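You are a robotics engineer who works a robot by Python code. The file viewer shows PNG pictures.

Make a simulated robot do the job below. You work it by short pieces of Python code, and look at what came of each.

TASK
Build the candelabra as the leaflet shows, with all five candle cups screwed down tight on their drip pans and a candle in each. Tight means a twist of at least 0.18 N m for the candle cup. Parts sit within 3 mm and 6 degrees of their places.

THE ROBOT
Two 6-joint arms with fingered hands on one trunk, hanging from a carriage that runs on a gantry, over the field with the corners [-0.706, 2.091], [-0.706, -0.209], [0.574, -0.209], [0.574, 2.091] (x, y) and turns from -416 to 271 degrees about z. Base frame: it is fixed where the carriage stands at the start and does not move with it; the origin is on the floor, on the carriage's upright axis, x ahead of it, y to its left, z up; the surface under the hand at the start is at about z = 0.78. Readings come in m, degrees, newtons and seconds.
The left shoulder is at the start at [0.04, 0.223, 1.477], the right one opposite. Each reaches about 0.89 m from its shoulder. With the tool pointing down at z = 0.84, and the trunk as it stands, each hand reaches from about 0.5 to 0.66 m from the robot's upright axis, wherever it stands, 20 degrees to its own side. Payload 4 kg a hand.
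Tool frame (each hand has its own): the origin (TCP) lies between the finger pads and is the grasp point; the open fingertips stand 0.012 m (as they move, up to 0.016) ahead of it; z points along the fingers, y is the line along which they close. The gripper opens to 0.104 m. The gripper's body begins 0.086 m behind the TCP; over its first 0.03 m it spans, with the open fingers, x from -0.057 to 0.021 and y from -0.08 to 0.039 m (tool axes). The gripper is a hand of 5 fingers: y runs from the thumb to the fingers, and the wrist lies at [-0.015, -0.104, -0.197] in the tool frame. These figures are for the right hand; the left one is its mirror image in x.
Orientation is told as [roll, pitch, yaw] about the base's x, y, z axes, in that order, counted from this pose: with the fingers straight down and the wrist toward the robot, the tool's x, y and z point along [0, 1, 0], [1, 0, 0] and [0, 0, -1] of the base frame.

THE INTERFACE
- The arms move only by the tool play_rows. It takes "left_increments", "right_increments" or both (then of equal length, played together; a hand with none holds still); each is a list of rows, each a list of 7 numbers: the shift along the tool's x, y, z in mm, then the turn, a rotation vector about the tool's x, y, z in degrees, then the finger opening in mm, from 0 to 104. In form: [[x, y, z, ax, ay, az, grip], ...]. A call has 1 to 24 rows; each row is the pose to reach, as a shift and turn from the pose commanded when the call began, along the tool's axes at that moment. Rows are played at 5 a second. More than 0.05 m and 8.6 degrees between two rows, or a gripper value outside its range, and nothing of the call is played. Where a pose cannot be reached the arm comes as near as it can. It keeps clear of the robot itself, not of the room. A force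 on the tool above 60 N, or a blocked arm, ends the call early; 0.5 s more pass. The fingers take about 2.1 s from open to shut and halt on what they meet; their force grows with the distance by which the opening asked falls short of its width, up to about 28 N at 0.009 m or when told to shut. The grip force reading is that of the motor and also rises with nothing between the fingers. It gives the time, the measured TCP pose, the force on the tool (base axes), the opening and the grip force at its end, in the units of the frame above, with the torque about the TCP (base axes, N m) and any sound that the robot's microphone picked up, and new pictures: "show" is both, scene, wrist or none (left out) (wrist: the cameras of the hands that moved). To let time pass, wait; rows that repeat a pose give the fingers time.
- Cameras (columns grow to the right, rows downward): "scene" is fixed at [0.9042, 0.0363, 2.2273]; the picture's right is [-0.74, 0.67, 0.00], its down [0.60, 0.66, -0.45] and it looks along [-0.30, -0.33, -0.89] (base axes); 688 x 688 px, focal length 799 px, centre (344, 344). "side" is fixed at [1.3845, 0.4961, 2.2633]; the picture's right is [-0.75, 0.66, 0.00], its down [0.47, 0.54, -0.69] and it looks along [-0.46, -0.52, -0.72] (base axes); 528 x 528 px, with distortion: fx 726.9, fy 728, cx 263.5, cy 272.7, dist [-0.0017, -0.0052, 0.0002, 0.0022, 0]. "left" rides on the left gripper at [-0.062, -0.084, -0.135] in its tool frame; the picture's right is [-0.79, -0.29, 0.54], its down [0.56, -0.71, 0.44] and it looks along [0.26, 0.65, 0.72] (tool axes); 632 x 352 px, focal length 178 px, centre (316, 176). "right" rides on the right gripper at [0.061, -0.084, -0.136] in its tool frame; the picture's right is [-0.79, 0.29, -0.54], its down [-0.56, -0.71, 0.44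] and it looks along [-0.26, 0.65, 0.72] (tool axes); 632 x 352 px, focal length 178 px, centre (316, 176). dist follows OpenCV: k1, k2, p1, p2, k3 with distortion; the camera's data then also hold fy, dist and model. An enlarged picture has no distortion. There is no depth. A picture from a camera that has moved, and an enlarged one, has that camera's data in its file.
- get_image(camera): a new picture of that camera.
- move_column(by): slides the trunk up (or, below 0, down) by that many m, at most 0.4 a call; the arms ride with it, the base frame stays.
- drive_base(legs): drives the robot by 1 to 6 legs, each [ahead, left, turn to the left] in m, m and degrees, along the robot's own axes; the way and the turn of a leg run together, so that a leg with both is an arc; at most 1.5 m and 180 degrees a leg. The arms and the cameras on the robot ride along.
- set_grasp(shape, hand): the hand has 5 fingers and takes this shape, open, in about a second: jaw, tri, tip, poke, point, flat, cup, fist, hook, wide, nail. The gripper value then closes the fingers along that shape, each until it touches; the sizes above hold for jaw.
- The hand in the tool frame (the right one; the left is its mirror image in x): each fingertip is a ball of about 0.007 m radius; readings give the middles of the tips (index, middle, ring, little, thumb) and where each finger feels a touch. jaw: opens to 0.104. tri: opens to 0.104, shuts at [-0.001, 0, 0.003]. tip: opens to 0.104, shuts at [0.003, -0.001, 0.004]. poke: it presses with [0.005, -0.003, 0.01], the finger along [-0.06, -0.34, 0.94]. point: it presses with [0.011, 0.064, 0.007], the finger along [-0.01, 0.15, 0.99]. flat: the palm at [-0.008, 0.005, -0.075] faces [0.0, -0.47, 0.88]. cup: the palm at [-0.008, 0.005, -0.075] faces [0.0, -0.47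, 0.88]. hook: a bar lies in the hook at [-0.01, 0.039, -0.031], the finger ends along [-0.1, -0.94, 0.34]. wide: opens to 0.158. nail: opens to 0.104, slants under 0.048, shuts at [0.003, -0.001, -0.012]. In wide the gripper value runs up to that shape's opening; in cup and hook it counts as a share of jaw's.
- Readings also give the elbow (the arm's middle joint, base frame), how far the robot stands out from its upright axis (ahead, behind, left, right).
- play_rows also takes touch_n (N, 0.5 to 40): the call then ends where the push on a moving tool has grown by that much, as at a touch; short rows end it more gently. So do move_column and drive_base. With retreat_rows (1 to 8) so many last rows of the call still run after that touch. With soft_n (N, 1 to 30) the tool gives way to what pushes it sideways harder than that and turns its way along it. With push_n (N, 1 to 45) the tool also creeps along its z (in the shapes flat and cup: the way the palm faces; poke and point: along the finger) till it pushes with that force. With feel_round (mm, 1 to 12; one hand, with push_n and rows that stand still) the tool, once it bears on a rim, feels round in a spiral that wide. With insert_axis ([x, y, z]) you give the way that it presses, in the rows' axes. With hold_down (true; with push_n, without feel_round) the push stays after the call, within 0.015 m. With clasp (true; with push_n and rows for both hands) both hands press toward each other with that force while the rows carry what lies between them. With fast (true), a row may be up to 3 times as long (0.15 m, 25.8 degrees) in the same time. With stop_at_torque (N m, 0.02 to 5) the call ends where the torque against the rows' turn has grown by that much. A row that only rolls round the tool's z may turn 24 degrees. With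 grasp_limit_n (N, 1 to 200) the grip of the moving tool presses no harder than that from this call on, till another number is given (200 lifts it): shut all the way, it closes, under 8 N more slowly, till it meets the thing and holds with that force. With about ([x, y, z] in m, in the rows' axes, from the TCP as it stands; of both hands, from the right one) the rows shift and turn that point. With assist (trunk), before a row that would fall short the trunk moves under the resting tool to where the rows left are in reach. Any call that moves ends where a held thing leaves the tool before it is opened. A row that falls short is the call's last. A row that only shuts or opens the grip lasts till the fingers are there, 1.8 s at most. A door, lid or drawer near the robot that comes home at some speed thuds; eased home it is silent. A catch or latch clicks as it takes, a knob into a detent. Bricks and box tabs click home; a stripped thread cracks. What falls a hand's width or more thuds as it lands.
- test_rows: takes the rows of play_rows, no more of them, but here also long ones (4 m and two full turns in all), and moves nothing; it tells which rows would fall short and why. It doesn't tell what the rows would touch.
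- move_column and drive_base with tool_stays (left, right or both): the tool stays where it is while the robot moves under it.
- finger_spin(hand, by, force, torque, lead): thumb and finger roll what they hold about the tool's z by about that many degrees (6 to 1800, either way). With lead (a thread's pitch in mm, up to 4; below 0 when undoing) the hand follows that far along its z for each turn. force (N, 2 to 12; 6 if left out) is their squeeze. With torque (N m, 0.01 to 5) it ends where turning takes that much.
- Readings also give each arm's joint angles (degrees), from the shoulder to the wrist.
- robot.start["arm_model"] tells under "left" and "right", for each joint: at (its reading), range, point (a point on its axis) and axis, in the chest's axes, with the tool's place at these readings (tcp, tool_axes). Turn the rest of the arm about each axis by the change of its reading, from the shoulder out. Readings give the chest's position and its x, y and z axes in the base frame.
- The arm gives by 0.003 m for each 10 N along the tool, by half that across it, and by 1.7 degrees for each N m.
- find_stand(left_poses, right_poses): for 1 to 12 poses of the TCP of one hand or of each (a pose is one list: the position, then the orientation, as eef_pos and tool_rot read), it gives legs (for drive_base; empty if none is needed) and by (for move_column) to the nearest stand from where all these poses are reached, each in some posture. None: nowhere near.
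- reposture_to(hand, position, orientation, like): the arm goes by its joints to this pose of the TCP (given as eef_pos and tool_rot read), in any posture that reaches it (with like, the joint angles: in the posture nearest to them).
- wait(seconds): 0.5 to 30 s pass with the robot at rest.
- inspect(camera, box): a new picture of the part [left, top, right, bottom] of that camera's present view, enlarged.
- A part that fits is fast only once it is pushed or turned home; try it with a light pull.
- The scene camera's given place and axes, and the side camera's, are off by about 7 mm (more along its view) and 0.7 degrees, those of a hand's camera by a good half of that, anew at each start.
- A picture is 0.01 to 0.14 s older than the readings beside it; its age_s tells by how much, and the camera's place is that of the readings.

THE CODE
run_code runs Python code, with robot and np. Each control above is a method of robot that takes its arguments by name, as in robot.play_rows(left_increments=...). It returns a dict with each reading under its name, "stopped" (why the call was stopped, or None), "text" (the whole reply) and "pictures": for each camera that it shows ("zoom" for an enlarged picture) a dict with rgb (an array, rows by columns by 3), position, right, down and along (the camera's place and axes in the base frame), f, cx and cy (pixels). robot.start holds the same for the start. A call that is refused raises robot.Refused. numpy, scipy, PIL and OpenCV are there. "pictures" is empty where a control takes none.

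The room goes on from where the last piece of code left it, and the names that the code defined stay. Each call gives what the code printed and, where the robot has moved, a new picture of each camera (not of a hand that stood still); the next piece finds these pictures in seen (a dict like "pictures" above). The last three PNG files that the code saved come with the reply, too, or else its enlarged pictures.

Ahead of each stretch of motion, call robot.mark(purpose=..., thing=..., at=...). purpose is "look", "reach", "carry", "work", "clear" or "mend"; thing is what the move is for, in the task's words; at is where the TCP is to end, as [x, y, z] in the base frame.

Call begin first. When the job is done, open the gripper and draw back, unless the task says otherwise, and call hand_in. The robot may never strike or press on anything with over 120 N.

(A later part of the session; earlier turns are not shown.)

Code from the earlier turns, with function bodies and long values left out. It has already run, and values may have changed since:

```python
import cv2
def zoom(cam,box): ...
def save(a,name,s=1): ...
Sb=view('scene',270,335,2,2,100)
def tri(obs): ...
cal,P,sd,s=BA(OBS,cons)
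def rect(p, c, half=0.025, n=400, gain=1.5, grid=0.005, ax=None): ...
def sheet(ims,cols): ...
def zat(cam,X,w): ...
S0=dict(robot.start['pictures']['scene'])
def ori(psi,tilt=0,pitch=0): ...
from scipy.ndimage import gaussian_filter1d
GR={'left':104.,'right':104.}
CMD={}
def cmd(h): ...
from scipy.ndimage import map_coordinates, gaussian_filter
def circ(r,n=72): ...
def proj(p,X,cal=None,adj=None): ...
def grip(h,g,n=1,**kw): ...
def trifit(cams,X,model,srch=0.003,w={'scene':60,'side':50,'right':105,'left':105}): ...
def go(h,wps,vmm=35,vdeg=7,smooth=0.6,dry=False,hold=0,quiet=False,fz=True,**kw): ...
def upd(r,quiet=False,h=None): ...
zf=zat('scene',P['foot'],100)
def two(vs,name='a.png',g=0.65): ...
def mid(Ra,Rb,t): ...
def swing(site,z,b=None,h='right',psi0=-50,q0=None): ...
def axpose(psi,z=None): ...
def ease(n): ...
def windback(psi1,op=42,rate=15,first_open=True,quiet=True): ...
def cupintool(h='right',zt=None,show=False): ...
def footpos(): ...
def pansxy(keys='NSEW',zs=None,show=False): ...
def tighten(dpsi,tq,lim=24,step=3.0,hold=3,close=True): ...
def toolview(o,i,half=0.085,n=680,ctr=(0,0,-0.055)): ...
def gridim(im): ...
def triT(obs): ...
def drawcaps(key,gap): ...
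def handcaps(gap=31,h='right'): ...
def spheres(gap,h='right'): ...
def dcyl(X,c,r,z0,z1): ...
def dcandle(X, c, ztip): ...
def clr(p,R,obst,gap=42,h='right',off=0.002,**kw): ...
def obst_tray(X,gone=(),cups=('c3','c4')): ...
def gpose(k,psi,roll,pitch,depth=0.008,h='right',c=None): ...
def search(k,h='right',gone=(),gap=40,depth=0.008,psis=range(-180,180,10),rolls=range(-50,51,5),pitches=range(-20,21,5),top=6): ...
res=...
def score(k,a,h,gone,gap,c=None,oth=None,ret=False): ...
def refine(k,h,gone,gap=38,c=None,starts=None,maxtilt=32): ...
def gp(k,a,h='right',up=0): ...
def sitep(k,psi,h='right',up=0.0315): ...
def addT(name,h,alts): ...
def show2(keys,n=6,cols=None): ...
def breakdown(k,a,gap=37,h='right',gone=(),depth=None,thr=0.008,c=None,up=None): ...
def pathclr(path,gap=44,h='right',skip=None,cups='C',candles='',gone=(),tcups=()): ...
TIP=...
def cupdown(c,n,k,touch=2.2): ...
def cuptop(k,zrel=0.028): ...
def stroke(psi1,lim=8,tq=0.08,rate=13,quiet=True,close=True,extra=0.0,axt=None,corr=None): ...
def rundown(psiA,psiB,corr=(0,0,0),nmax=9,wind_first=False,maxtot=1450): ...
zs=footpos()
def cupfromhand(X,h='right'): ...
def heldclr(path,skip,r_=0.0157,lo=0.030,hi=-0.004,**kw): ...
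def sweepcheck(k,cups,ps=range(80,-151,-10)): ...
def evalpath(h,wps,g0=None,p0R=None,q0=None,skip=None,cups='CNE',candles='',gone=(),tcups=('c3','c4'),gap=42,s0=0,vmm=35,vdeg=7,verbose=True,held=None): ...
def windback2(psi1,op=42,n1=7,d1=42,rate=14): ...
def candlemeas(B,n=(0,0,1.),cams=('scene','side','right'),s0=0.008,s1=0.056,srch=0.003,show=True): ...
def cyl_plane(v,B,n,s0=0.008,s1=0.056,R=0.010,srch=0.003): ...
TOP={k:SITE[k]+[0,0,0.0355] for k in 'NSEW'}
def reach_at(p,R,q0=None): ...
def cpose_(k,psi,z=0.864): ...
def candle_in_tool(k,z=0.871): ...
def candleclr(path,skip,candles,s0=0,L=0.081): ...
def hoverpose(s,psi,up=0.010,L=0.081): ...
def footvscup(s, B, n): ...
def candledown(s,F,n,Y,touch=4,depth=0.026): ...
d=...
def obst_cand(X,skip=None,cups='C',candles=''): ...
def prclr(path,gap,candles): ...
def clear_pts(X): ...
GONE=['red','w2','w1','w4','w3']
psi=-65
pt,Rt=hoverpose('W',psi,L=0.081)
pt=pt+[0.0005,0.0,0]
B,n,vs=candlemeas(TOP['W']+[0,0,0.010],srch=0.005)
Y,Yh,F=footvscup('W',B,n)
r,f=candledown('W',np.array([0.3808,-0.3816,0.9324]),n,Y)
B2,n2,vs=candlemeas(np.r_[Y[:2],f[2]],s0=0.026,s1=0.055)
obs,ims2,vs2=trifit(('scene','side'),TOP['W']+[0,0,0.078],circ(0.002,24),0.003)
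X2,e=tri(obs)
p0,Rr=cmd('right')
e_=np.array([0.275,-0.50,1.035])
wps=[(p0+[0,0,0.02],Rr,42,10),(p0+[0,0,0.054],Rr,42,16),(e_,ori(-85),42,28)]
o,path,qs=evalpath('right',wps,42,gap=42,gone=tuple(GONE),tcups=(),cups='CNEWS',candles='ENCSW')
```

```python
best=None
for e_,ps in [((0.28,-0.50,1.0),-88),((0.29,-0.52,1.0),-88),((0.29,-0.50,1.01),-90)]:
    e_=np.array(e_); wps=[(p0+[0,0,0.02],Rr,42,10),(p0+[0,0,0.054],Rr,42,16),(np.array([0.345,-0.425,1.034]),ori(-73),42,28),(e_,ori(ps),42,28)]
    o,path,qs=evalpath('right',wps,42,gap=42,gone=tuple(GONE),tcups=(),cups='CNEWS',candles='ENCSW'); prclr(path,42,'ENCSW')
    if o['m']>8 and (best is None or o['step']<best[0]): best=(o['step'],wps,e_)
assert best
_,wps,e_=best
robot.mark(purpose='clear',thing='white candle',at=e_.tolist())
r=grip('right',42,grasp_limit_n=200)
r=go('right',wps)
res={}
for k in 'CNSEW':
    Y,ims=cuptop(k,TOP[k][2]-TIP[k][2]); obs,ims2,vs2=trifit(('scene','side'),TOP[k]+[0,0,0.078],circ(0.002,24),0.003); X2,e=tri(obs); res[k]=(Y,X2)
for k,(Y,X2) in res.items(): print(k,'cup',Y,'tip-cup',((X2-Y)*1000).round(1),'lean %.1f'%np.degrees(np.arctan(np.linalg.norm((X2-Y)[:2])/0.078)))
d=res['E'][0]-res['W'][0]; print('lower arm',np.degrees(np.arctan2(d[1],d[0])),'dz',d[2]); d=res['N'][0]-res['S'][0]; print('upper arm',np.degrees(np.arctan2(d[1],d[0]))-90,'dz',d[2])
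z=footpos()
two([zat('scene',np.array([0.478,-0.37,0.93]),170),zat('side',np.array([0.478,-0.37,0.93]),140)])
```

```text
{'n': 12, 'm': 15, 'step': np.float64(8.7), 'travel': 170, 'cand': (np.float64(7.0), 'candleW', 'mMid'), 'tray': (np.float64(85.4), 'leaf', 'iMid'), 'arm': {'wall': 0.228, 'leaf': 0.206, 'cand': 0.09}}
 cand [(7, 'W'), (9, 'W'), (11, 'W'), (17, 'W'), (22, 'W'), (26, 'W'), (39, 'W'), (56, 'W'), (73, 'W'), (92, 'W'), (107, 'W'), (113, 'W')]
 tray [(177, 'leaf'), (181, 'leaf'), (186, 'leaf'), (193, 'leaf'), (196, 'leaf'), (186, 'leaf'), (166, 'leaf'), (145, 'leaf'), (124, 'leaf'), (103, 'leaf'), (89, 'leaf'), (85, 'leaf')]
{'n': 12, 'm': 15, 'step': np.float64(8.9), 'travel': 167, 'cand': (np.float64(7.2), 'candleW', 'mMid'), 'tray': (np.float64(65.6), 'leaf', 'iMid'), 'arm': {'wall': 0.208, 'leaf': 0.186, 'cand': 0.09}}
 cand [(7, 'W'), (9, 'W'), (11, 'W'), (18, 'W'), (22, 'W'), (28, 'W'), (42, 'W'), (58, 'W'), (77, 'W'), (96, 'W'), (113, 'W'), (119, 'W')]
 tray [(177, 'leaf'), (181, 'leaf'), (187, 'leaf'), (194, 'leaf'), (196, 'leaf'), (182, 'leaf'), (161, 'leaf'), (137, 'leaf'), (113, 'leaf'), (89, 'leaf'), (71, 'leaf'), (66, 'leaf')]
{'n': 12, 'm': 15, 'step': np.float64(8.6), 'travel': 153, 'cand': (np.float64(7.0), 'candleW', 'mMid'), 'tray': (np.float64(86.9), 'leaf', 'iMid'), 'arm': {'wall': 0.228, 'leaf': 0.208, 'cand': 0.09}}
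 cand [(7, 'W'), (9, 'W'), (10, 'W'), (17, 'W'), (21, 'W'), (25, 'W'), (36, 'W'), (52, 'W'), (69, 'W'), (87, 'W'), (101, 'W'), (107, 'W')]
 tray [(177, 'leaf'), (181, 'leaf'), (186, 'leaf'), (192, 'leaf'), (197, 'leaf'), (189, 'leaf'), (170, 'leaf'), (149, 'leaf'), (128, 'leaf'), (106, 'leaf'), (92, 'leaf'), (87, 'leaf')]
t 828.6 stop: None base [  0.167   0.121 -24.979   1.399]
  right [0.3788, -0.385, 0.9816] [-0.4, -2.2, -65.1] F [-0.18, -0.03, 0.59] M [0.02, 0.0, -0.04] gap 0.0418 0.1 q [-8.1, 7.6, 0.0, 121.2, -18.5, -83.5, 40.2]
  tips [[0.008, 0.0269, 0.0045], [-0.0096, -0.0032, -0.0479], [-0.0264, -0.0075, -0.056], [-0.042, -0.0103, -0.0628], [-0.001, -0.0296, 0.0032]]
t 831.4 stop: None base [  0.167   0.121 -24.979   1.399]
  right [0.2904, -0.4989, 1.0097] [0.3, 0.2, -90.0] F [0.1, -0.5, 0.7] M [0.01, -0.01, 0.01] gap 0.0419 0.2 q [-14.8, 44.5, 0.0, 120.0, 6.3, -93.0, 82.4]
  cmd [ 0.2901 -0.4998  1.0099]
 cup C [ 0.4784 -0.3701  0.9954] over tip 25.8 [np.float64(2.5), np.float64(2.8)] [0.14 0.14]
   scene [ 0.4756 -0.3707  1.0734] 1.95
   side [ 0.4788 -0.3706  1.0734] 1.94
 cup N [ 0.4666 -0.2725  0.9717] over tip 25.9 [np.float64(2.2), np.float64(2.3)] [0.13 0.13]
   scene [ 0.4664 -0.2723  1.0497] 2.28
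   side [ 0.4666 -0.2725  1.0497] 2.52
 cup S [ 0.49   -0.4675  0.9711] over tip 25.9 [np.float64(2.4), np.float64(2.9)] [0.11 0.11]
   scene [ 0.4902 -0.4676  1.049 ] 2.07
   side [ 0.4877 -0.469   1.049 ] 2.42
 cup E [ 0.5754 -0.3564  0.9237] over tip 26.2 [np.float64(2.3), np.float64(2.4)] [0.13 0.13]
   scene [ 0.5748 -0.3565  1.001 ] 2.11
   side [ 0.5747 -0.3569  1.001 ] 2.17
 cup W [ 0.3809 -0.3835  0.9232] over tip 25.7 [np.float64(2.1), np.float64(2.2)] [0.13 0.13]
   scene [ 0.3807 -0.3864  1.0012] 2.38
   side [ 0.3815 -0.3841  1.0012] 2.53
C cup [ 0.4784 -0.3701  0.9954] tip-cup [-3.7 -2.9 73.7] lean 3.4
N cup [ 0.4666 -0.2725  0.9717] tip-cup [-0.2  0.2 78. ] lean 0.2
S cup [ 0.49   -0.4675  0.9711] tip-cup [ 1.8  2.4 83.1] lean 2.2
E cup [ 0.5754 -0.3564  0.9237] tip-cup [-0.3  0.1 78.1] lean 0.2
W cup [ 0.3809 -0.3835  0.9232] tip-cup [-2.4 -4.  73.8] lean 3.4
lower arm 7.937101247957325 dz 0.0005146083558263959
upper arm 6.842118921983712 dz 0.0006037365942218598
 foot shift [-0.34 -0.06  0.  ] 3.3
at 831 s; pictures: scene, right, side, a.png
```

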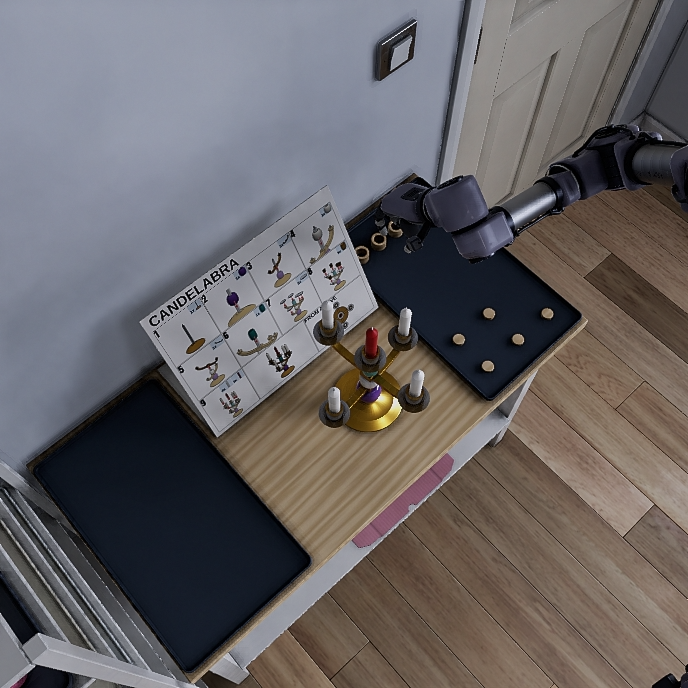

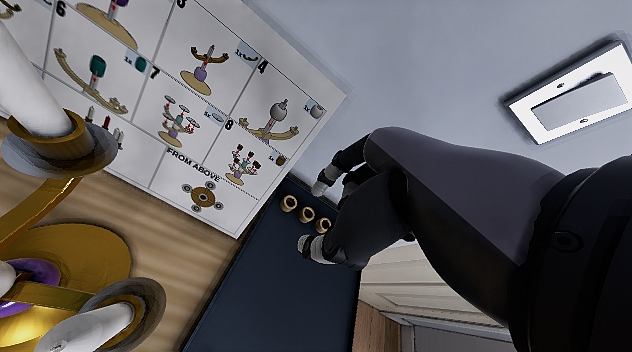

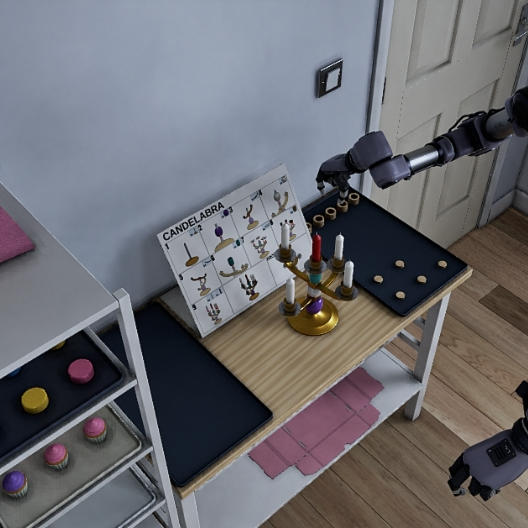

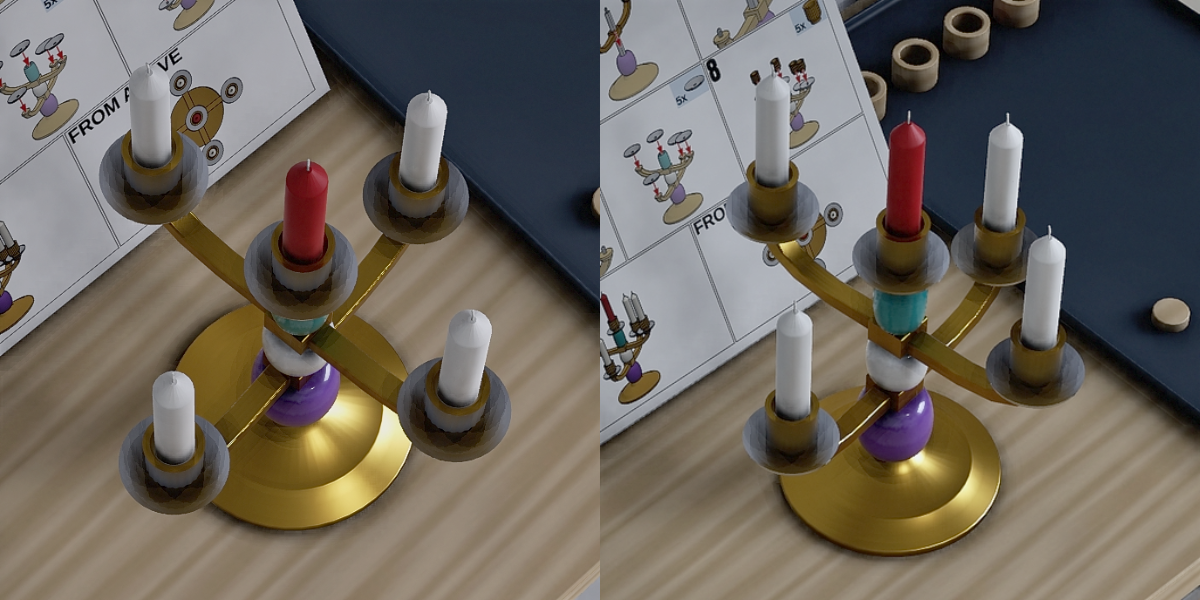

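```python
import os,glob,time
ims=[]
for k in 'CNSEW':
    Y=res[k][0]; obs,im,vs2=trifit(('scene','side'),Y+[0,0,0.068],circ(0.010,48),0.003); X2,e=tri(obs); ims+=im
    print(k,'shoulder-cup',((X2-Y)*1000).round(1),'lean %.1f'%np.degrees(np.arctan(np.linalg.norm((X2-Y)[:2])/0.068)))
save(sheet(ims,5),'b.png')
fs=sorted(glob.glob('*'),key=os.path.getmtime); print(os.getcwd(),len(fs),fs[:30],fs[-10:])
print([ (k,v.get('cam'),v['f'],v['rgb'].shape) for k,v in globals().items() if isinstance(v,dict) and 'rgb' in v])
print(P['foot'])
```

```text
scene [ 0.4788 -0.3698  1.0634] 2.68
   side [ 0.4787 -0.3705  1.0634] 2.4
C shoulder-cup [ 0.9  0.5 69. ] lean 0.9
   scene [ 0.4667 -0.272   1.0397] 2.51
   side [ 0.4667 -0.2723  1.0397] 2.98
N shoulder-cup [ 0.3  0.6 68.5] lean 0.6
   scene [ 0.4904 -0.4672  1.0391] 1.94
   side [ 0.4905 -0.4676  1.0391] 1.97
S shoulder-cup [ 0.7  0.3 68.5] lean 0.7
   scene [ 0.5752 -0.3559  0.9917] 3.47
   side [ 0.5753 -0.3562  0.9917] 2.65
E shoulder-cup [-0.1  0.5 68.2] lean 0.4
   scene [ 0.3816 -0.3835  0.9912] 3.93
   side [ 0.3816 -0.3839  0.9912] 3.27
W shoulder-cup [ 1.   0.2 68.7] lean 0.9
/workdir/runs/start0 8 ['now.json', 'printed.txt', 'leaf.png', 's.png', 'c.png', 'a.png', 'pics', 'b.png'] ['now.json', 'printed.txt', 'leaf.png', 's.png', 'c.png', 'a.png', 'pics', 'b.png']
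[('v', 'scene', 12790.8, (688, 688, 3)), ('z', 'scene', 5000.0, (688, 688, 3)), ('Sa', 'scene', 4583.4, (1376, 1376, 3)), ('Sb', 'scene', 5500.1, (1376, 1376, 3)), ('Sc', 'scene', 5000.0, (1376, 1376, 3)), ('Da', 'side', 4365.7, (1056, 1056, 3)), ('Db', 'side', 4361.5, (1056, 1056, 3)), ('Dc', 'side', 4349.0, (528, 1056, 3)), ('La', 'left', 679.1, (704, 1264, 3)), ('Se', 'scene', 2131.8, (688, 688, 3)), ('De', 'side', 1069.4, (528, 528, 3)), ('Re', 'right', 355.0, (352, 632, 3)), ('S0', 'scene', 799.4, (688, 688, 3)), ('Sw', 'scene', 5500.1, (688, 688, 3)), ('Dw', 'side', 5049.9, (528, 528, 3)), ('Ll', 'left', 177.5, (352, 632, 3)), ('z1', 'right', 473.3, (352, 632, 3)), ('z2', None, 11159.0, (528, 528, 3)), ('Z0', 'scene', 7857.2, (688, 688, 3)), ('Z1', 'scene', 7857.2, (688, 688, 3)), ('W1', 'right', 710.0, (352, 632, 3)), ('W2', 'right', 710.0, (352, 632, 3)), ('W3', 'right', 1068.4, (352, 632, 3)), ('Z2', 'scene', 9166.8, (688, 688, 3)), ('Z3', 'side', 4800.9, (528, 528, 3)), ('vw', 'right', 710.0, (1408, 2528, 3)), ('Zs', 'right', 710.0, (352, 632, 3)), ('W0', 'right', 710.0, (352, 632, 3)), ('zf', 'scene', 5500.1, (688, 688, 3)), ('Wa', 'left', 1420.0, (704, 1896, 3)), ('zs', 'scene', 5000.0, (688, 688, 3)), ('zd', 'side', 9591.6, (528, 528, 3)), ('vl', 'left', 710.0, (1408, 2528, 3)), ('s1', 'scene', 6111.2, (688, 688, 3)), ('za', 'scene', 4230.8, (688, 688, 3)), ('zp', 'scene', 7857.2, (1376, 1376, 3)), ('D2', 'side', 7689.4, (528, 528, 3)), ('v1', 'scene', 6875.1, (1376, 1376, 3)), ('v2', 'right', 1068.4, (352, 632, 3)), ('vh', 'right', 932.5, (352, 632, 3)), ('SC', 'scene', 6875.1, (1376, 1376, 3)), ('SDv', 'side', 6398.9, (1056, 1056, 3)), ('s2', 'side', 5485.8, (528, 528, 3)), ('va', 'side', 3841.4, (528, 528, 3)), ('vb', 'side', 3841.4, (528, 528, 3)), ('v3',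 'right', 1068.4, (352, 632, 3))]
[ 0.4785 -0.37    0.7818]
at 831 s; pictures: b.png
```

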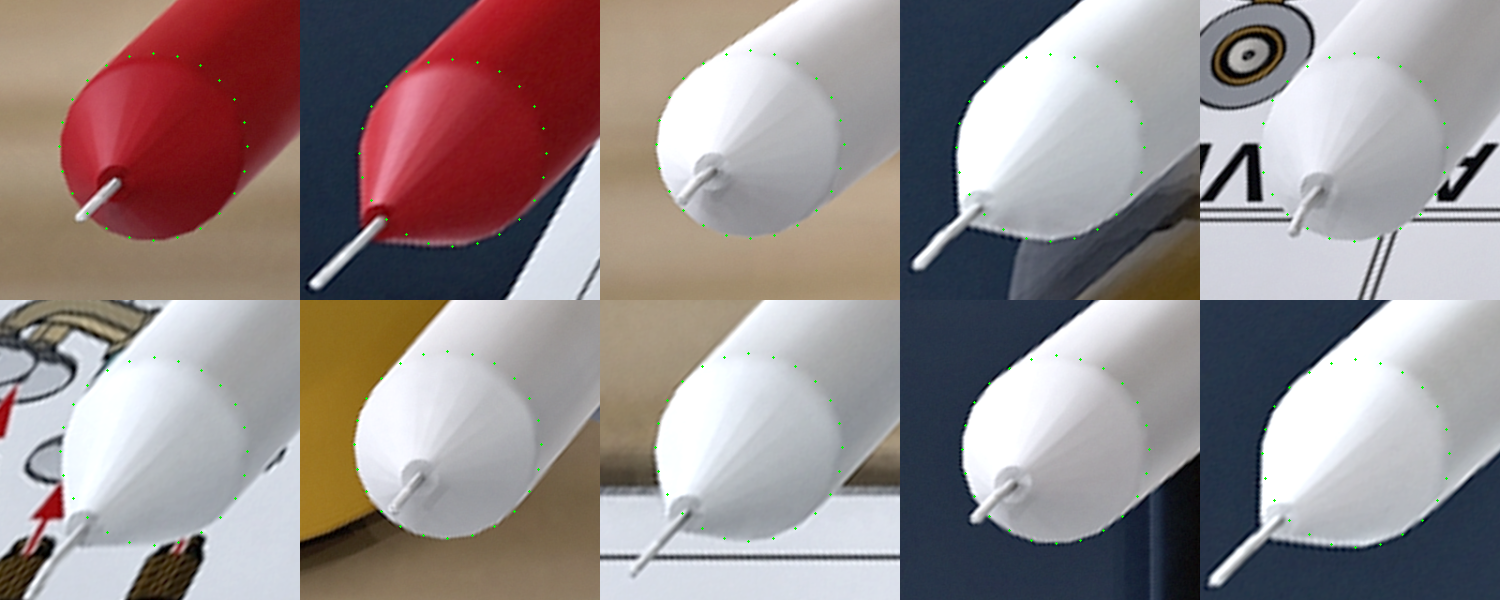

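```python
cands=[]
for k,v in list(globals().items()):
    if isinstance(v,dict) and 'rgb' in v and v.get('cam')=='scene' and v['f']>4000:
        u,w=proj(v,P['foot']); H_,W_=v['rgb'].shape[:2]
        if 0<u<W_ and 0<w<H_: cands.append(k)
print(cands)
ims=[]
for k in cands:
    im=rect(globals()[k],P['foot']+[0,0,0.005],0.08,400,gain=1.2,grid=0); cv2.putText(im,k,(5,20),0,0.7,(0,255,0),2); ims.append(im)
save(sheet(ims,4),'b.png')
```

```text
['z', 'Sa', 'Sb', 'zf', 'zs', 'za']
at 831 s; pictures: b.png
```

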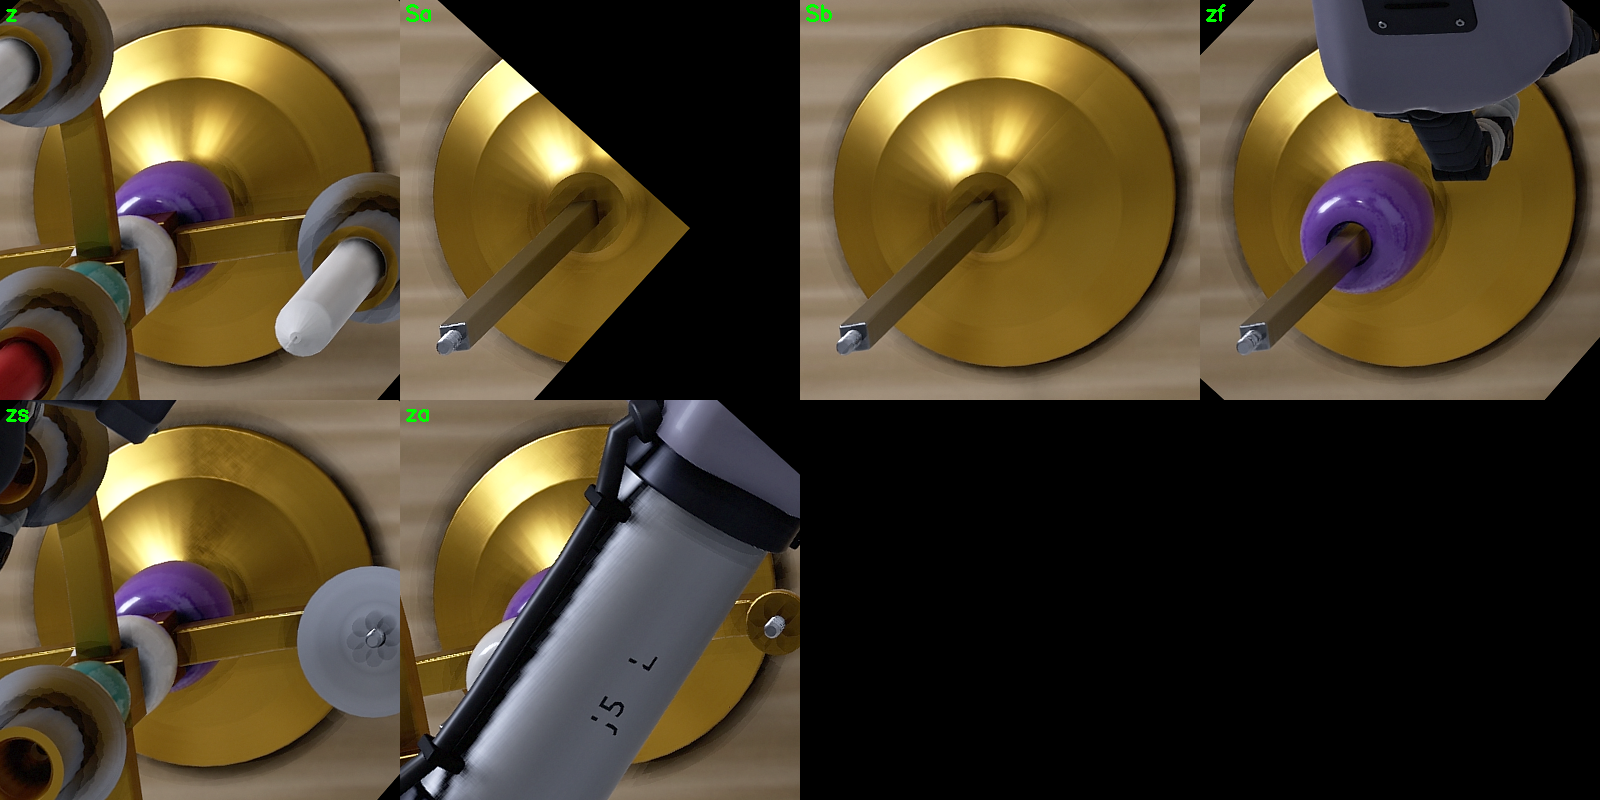

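```python
vnow=zat('scene',P['foot']+[0,0.03,0.005],60); vnow2=zat('scene',P['foot'],110)
def polar(v,c,r0,r1,z0,z1,a0=20,a1=130,da=0.05):
    A=np.radians(np.arange(a0,a1,da)); t=np.linspace(0,1,80); rr=r0+(r1-r0)*t; zz=z0+(z1-z0)*t
    X=np.stack([c[0]+rr[:,None]*np.cos(A),c[1]+rr[:,None]*np.sin(A),zz[:,None]+0*A],-1)
    uv=(proj(v,X)-0.5).astype(np.float32); return cv2.remap(np.ascontiguousarray(v['rgb']),uv[...,0],uv[...,1],cv2.INTER_CUBIC).astype(float)
out=[]
for name,(r0,r1,z0,z1) in {'bevel':(0.053,0.066,0.789,0.783),'cone':(0.026,0.047,0.798,0.791)}.items():
    sig={}
    for k,v,c in [('Sb',Sb,P['foot']),('zf',zf,P['foot']),('zs',zs,P['foot']),('now',vnow2,P['foot']+[-0.0003,0,0]),('now_hi',vnow,P['foot']+[-0.0003,0,0])]:
        I=polar(v,c,r0,r1,z0,z1).mean(-1); Lg=np.log(I+10); hp=Lg-gaussian_filter1d(Lg,50,axis=1); hp=gaussian_filter(hp,(3,4)); sig[k]=hp
        out.append(np.clip(128+hp*2500,0,255)[:,::2])
    for k in ('zf','zs','now','now_hi'):
        a=np.clip(sig['Sb'],-.04,.04); b=np.clip(sig[k],-.04,.04); sl=slice(500,1900); cc=[np.corrcoef(a[:,sl].ravel(),np.roll(b,-s,1)[:,sl].ravel())[0,1] for s in range(-100,101)]
        print(name,k,'best shift %.2f deg'%((np.argmax(cc)-100)*0.05),'corr %.2f'%max(cc),'at 0: %.2f'%cc[100])
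save(np.vstack(out),'b.png')
```

```text
bevel zf best shift -5.00 deg corr 0.08 at 0: -0.01
bevel zs best shift -0.50 deg corr 0.24 at 0: 0.22
bevel now best shift -0.35 deg corr 0.85 at 0: 0.84
bevel now_hi best shift -0.30 deg corr 0.86 at 0: 0.85
cone zf best shift 0.05 deg corr 0.18 at 0: 0.18
cone zs best shift -0.25 deg corr 0.30 at 0: 0.29
cone now best shift -0.50 deg corr 0.80 at 0: 0.73
cone now_hi best shift -0.50 deg corr 0.82 at 0: 0.75
at 831 s; pictures: b.png
```

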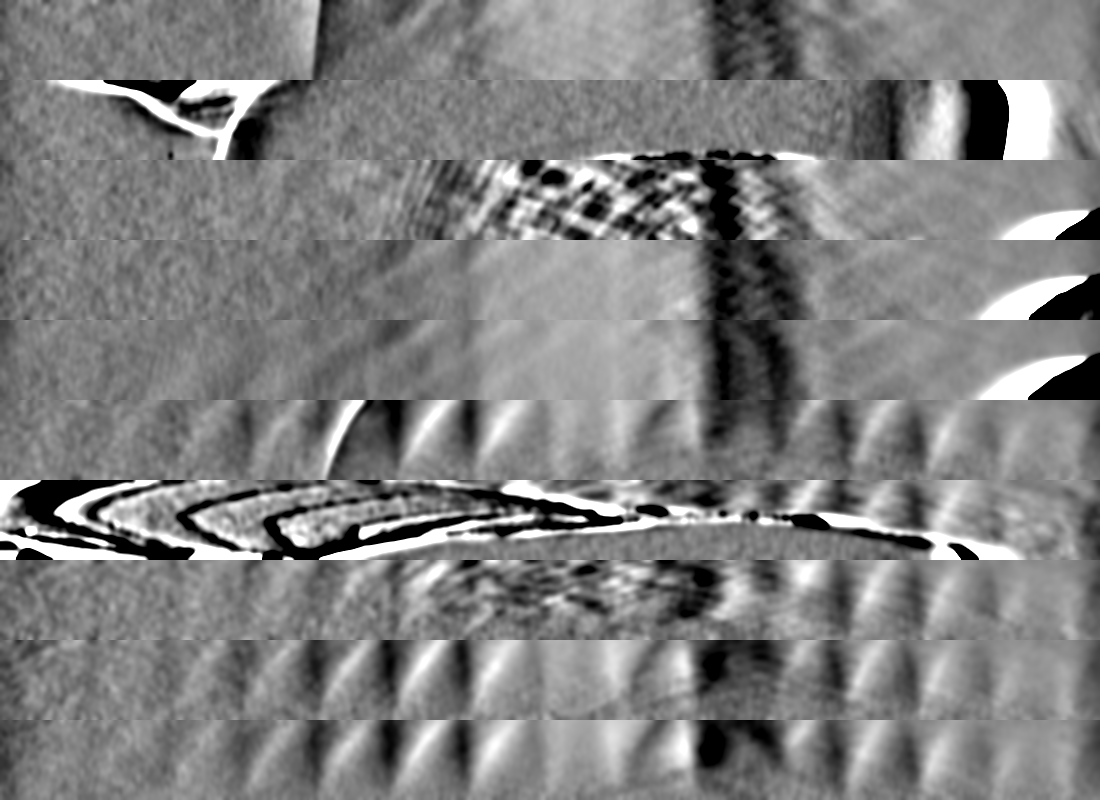

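```python
def edges(v,c,r0=0.027,r1=0.040,z0=0.7977,z1=0.7933):
    I=polar(v,c,r0,r1,z0,z1,30,130).mean(-1); Lg=np.log(I+10); g=gaussian_filter1d(Lg.mean(0),5,order=1); g=g-gaussian_filter1d(g,40); A=np.arange(30,130,0.05); o=[]
    for a in np.arange(37.5,125,7.5):
        j=np.where(abs(A-a)<2.5)[0]; jj=j[np.argmax(np.abs(g[j]))]; o.append((a,round(A[jj]-a,2),round(float(g[jj]*1000),1)))
    return o
print('start',edges(Sb,P['foot'])); print('now  ',edges(vnow,P['foot']+[-0.0003,0,0]))
ims=[]
for k,v in list(globals().items()):
    if k in ('Sa','Sb','zf','Da','Db','zd','Z0','Z1','Z2','Z3','D2','s1','z2','W0','W1','W2','W3','Zs','Sw','Dw'):
        try:
            X=np.array([0.4785,-0.3701,0.9585]); u,w=proj(v,X); H_,W_=v['rgb'].shape[:2]
            if 0<u<W_ and 0<w<H_:
                im=rect(v,X,0.012,360,gain=1.2,grid=0); cv2.putText(im,k,(5,20),0,0.7,(0,255,0),2); ims.append(im)
        except Exception as e: print(k,e)
save(sheet(ims,4),'b.png')
```

```text
start [(np.float64(37.5), np.float64(1.15), 0.6), (np.float64(45.0), np.float64(0.2), 1.2), (np.float64(52.5), np.float64(0.35), 2.0), (np.float64(60.0), np.float64(0.25), 1.7), (np.float64(67.5), np.float64(0.2), 1.9), (np.float64(75.0), np.float64(-0.1), 0.8), (np.float64(82.5), np.float64(0.1), -0.7), (np.float64(90.0), np.float64(-0.1), -1.8), (np.float64(97.5), np.float64(1.1), 1.0), (np.float64(105.0), np.float64(0.7), 1.2), (np.float64(112.5), np.float64(0.0), 1.2), (np.float64(120.0), np.float64(-0.05), 0.7)]
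now   [(np.float64(37.5), np.float64(-1.3), -0.6), (np.float64(45.0), np.float64(-0.2), 0.6), (np.float64(52.5), np.float64(0.05), 1.1), (np.float64(60.0), np.float64(-0.1), 1.6), (np.float64(67.5), np.float64(-0.6), 1.8), (np.float64(75.0), np.float64(-0.45), 0.8), (np.float64(82.5), np.float64(-0.35), -0.7), (np.float64(90.0), np.float64(-0.5), -2.7), (np.float64(97.5), np.float64(0.95), 1.5), (np.float64(105.0), np.float64(0.15), 1.3), (np.float64(112.5), np.float64(-0.2), 1.1), (np.float64(120.0), np.float64(-0.65), 0.6)]
z2 'cam'
at 831 s; pictures: b.png
```

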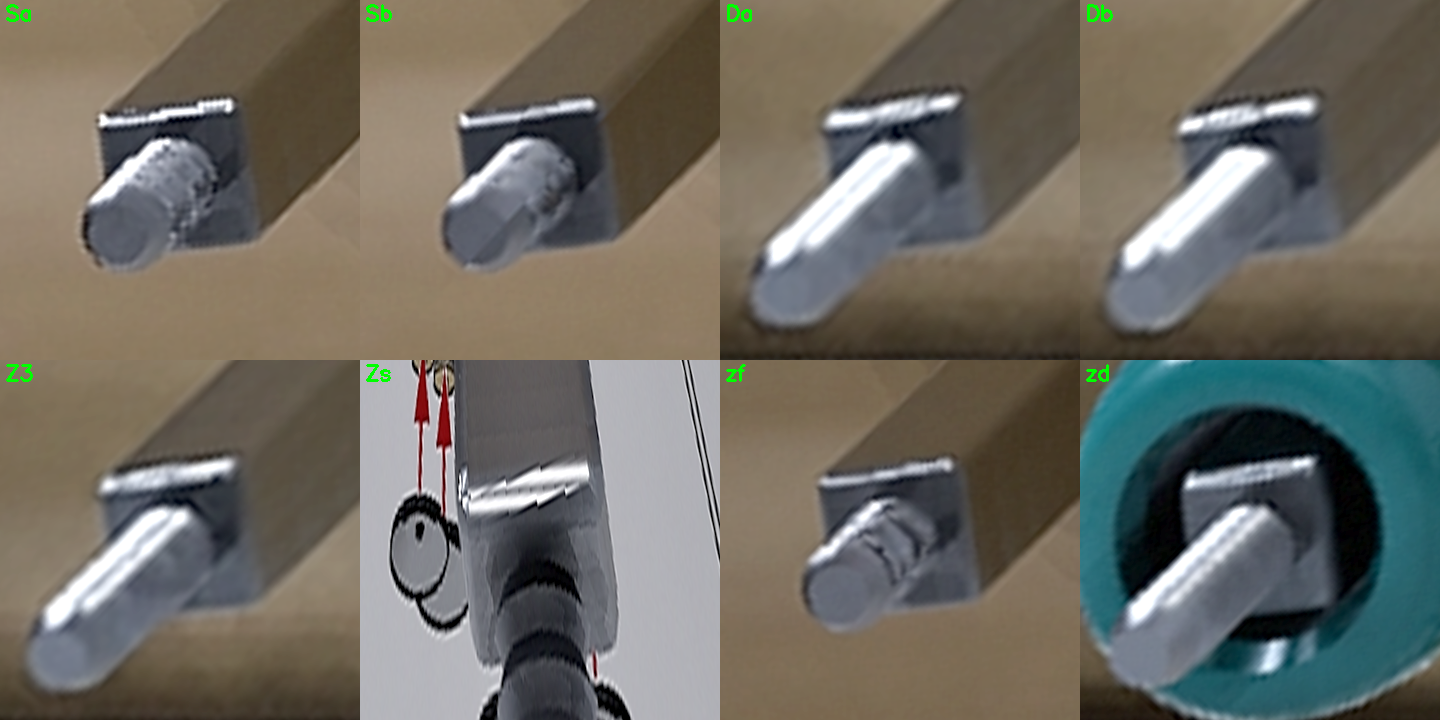

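```python
s=robot.get_image(camera='scene')['pictures']['scene']['rgb']; s0=S0['rgb']
d=np.abs(gaussian_filter(s.astype(float),(1,1,0))/s.mean()-gaussian_filter(s0.astype(float),(1,1,0))/s0.mean()).max(-1)
save(np.hstack([s0,s,np.repeat(np.clip(d*400,0,255)[...,None],3,-1)]),'a.png')
save(np.hstack([cv2.resize(zoom('scene',[140,180,400,440])['rgb'],(800,800)),cv2.resize(zoom('side',[255,205,375,345-20])['rgb'],(800,800))]),'b.png')
from PIL import Image as _I
save(np.array(_I.open('leaf.png').convert('RGB')),'c.png')
```

```text
at 831 s; pictures: b.png, c.png
```

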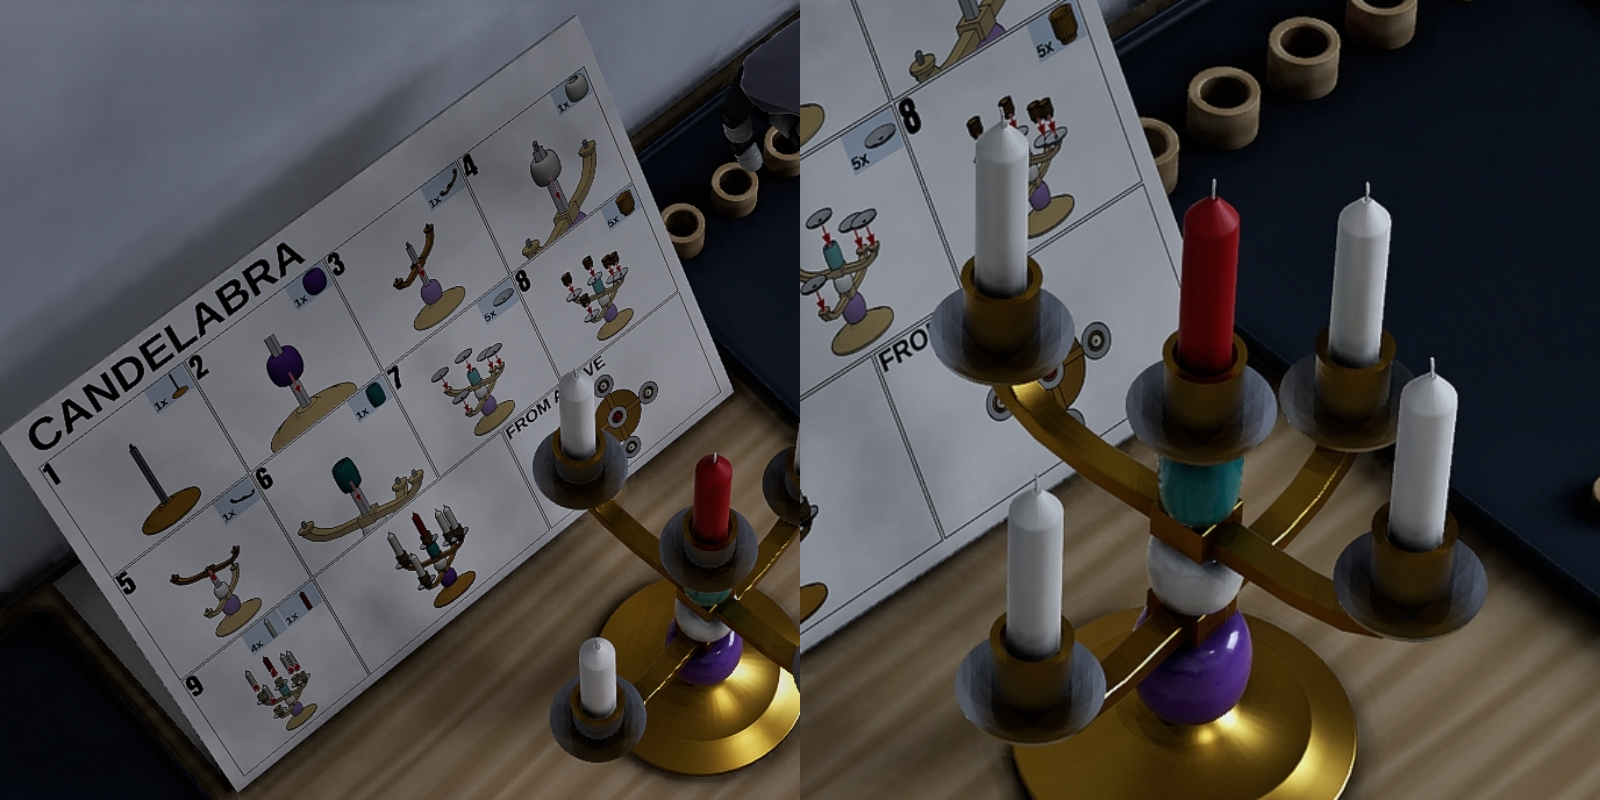

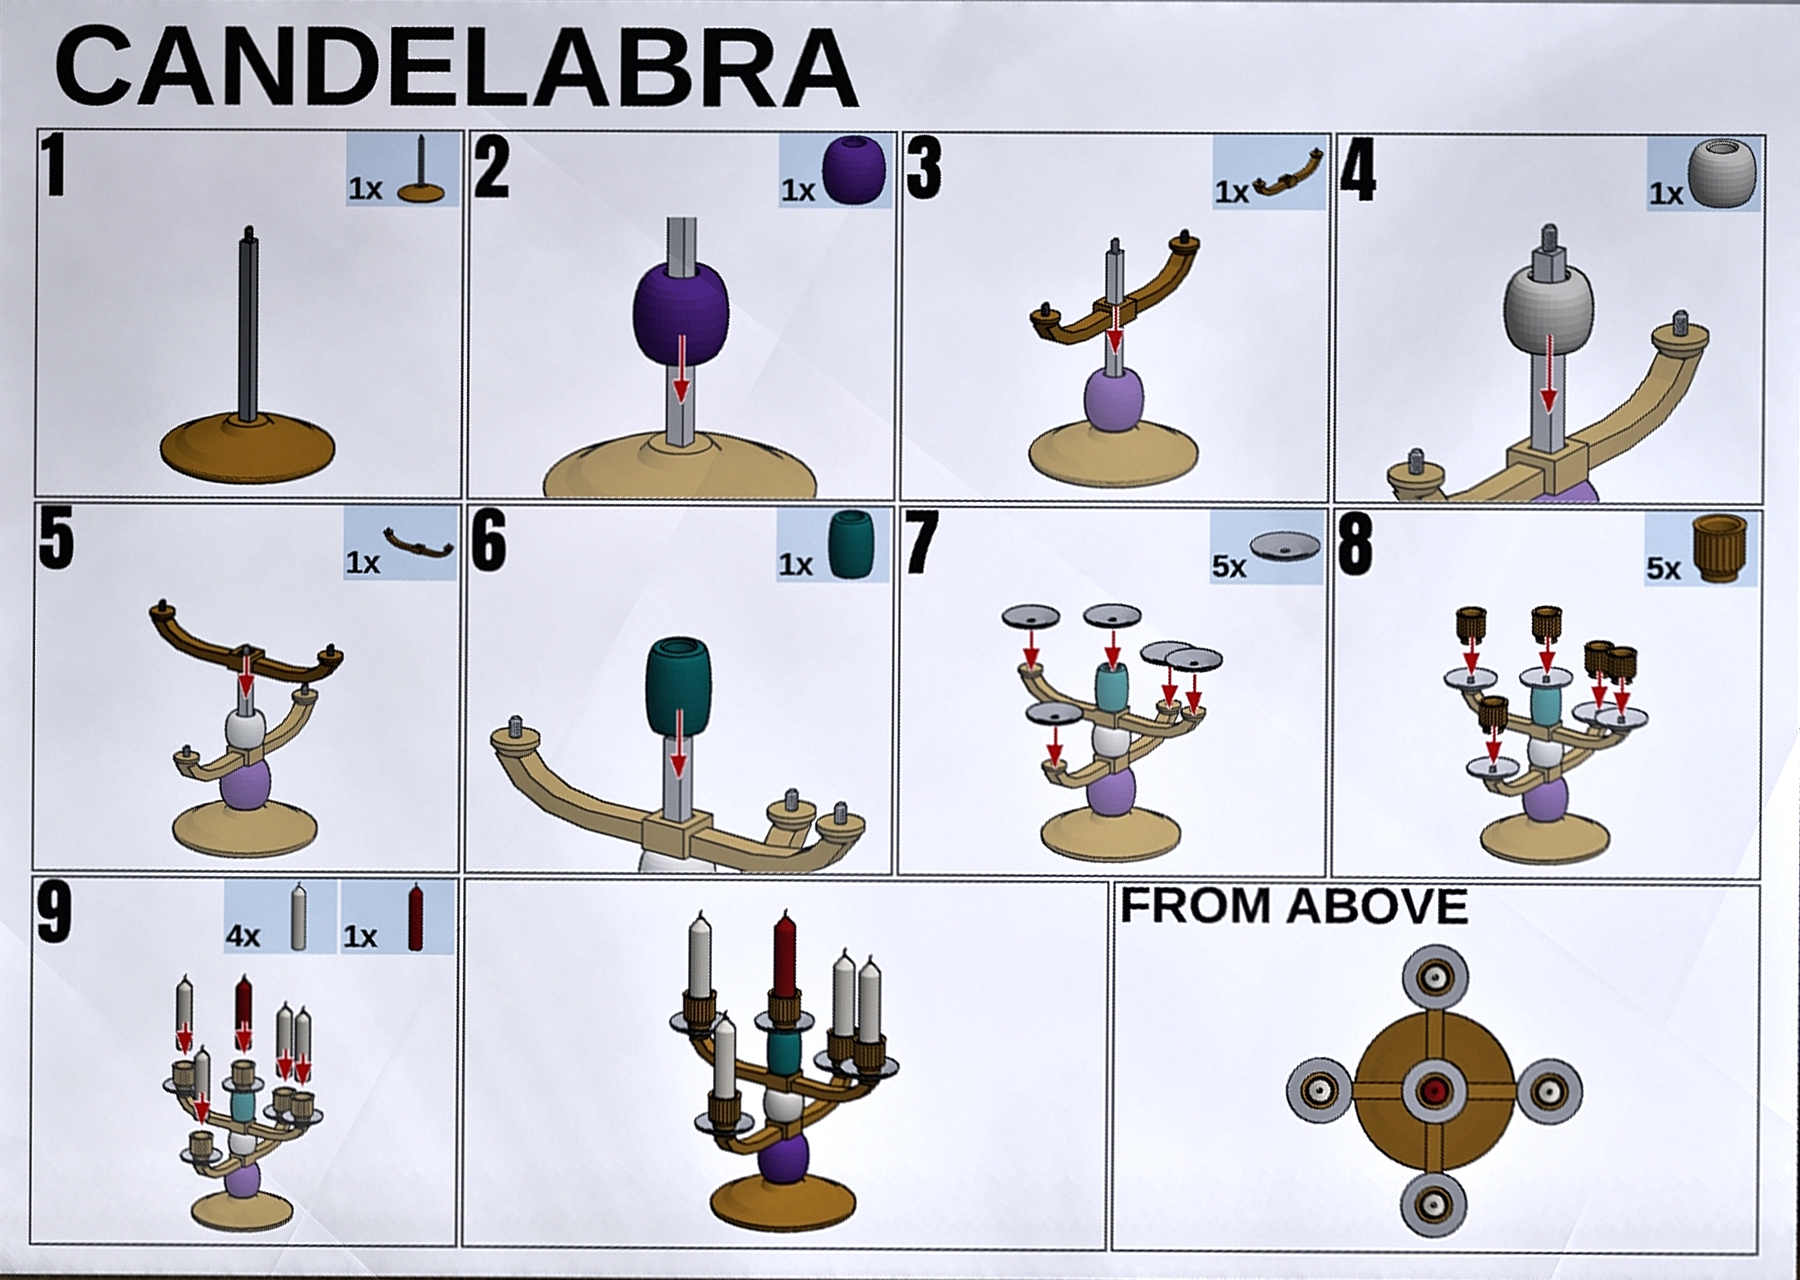

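View /workdir/runs/start0/a.png

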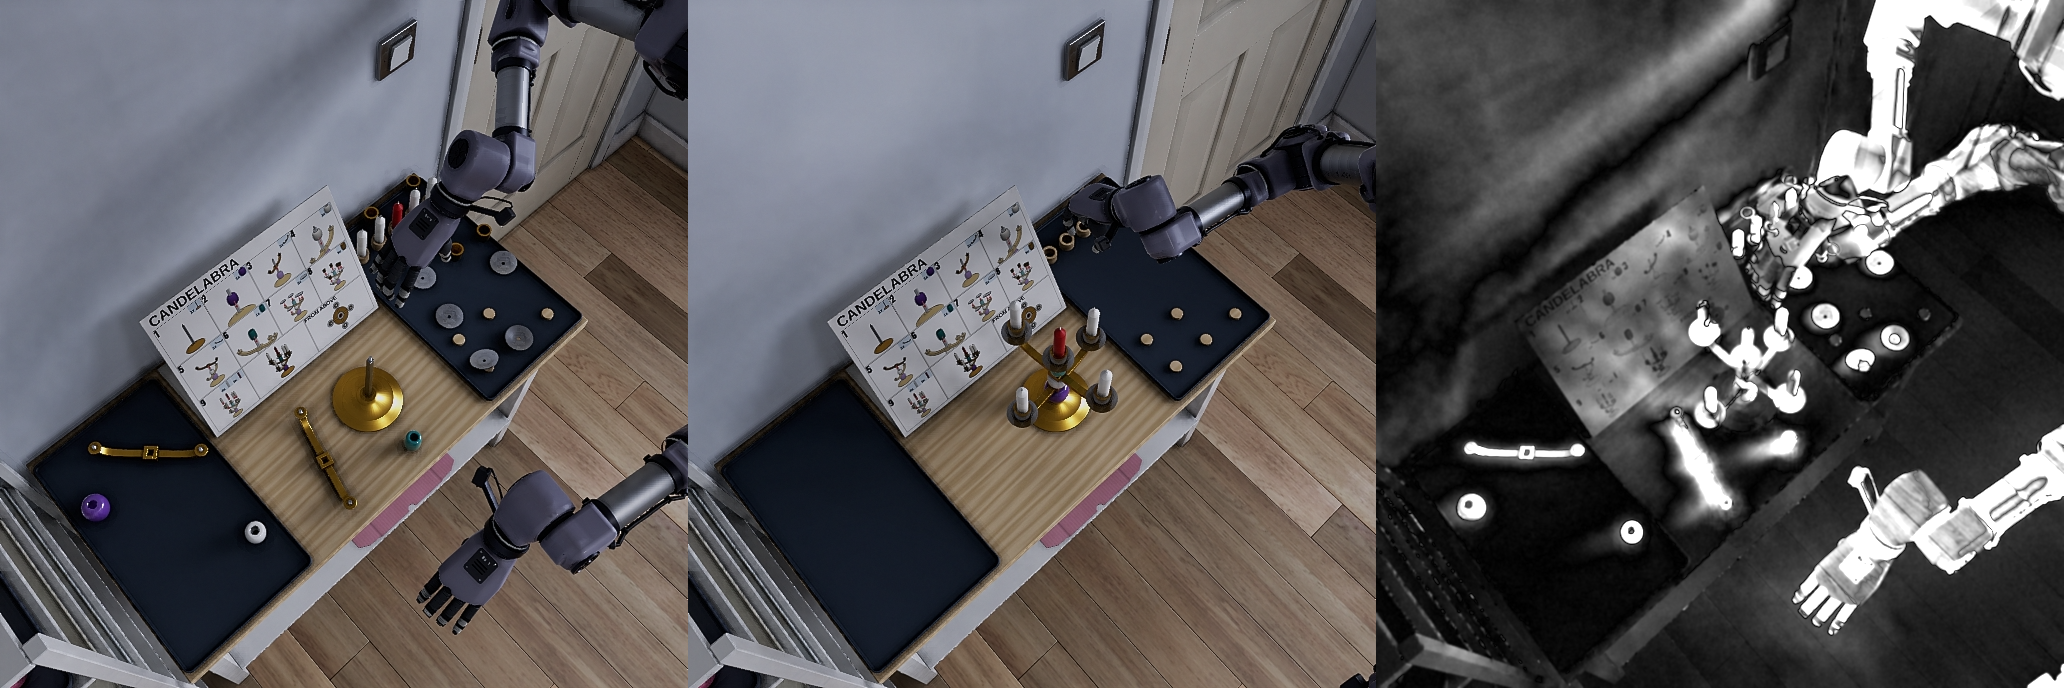

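Request:
hand_in()

```text
Handed in.
```

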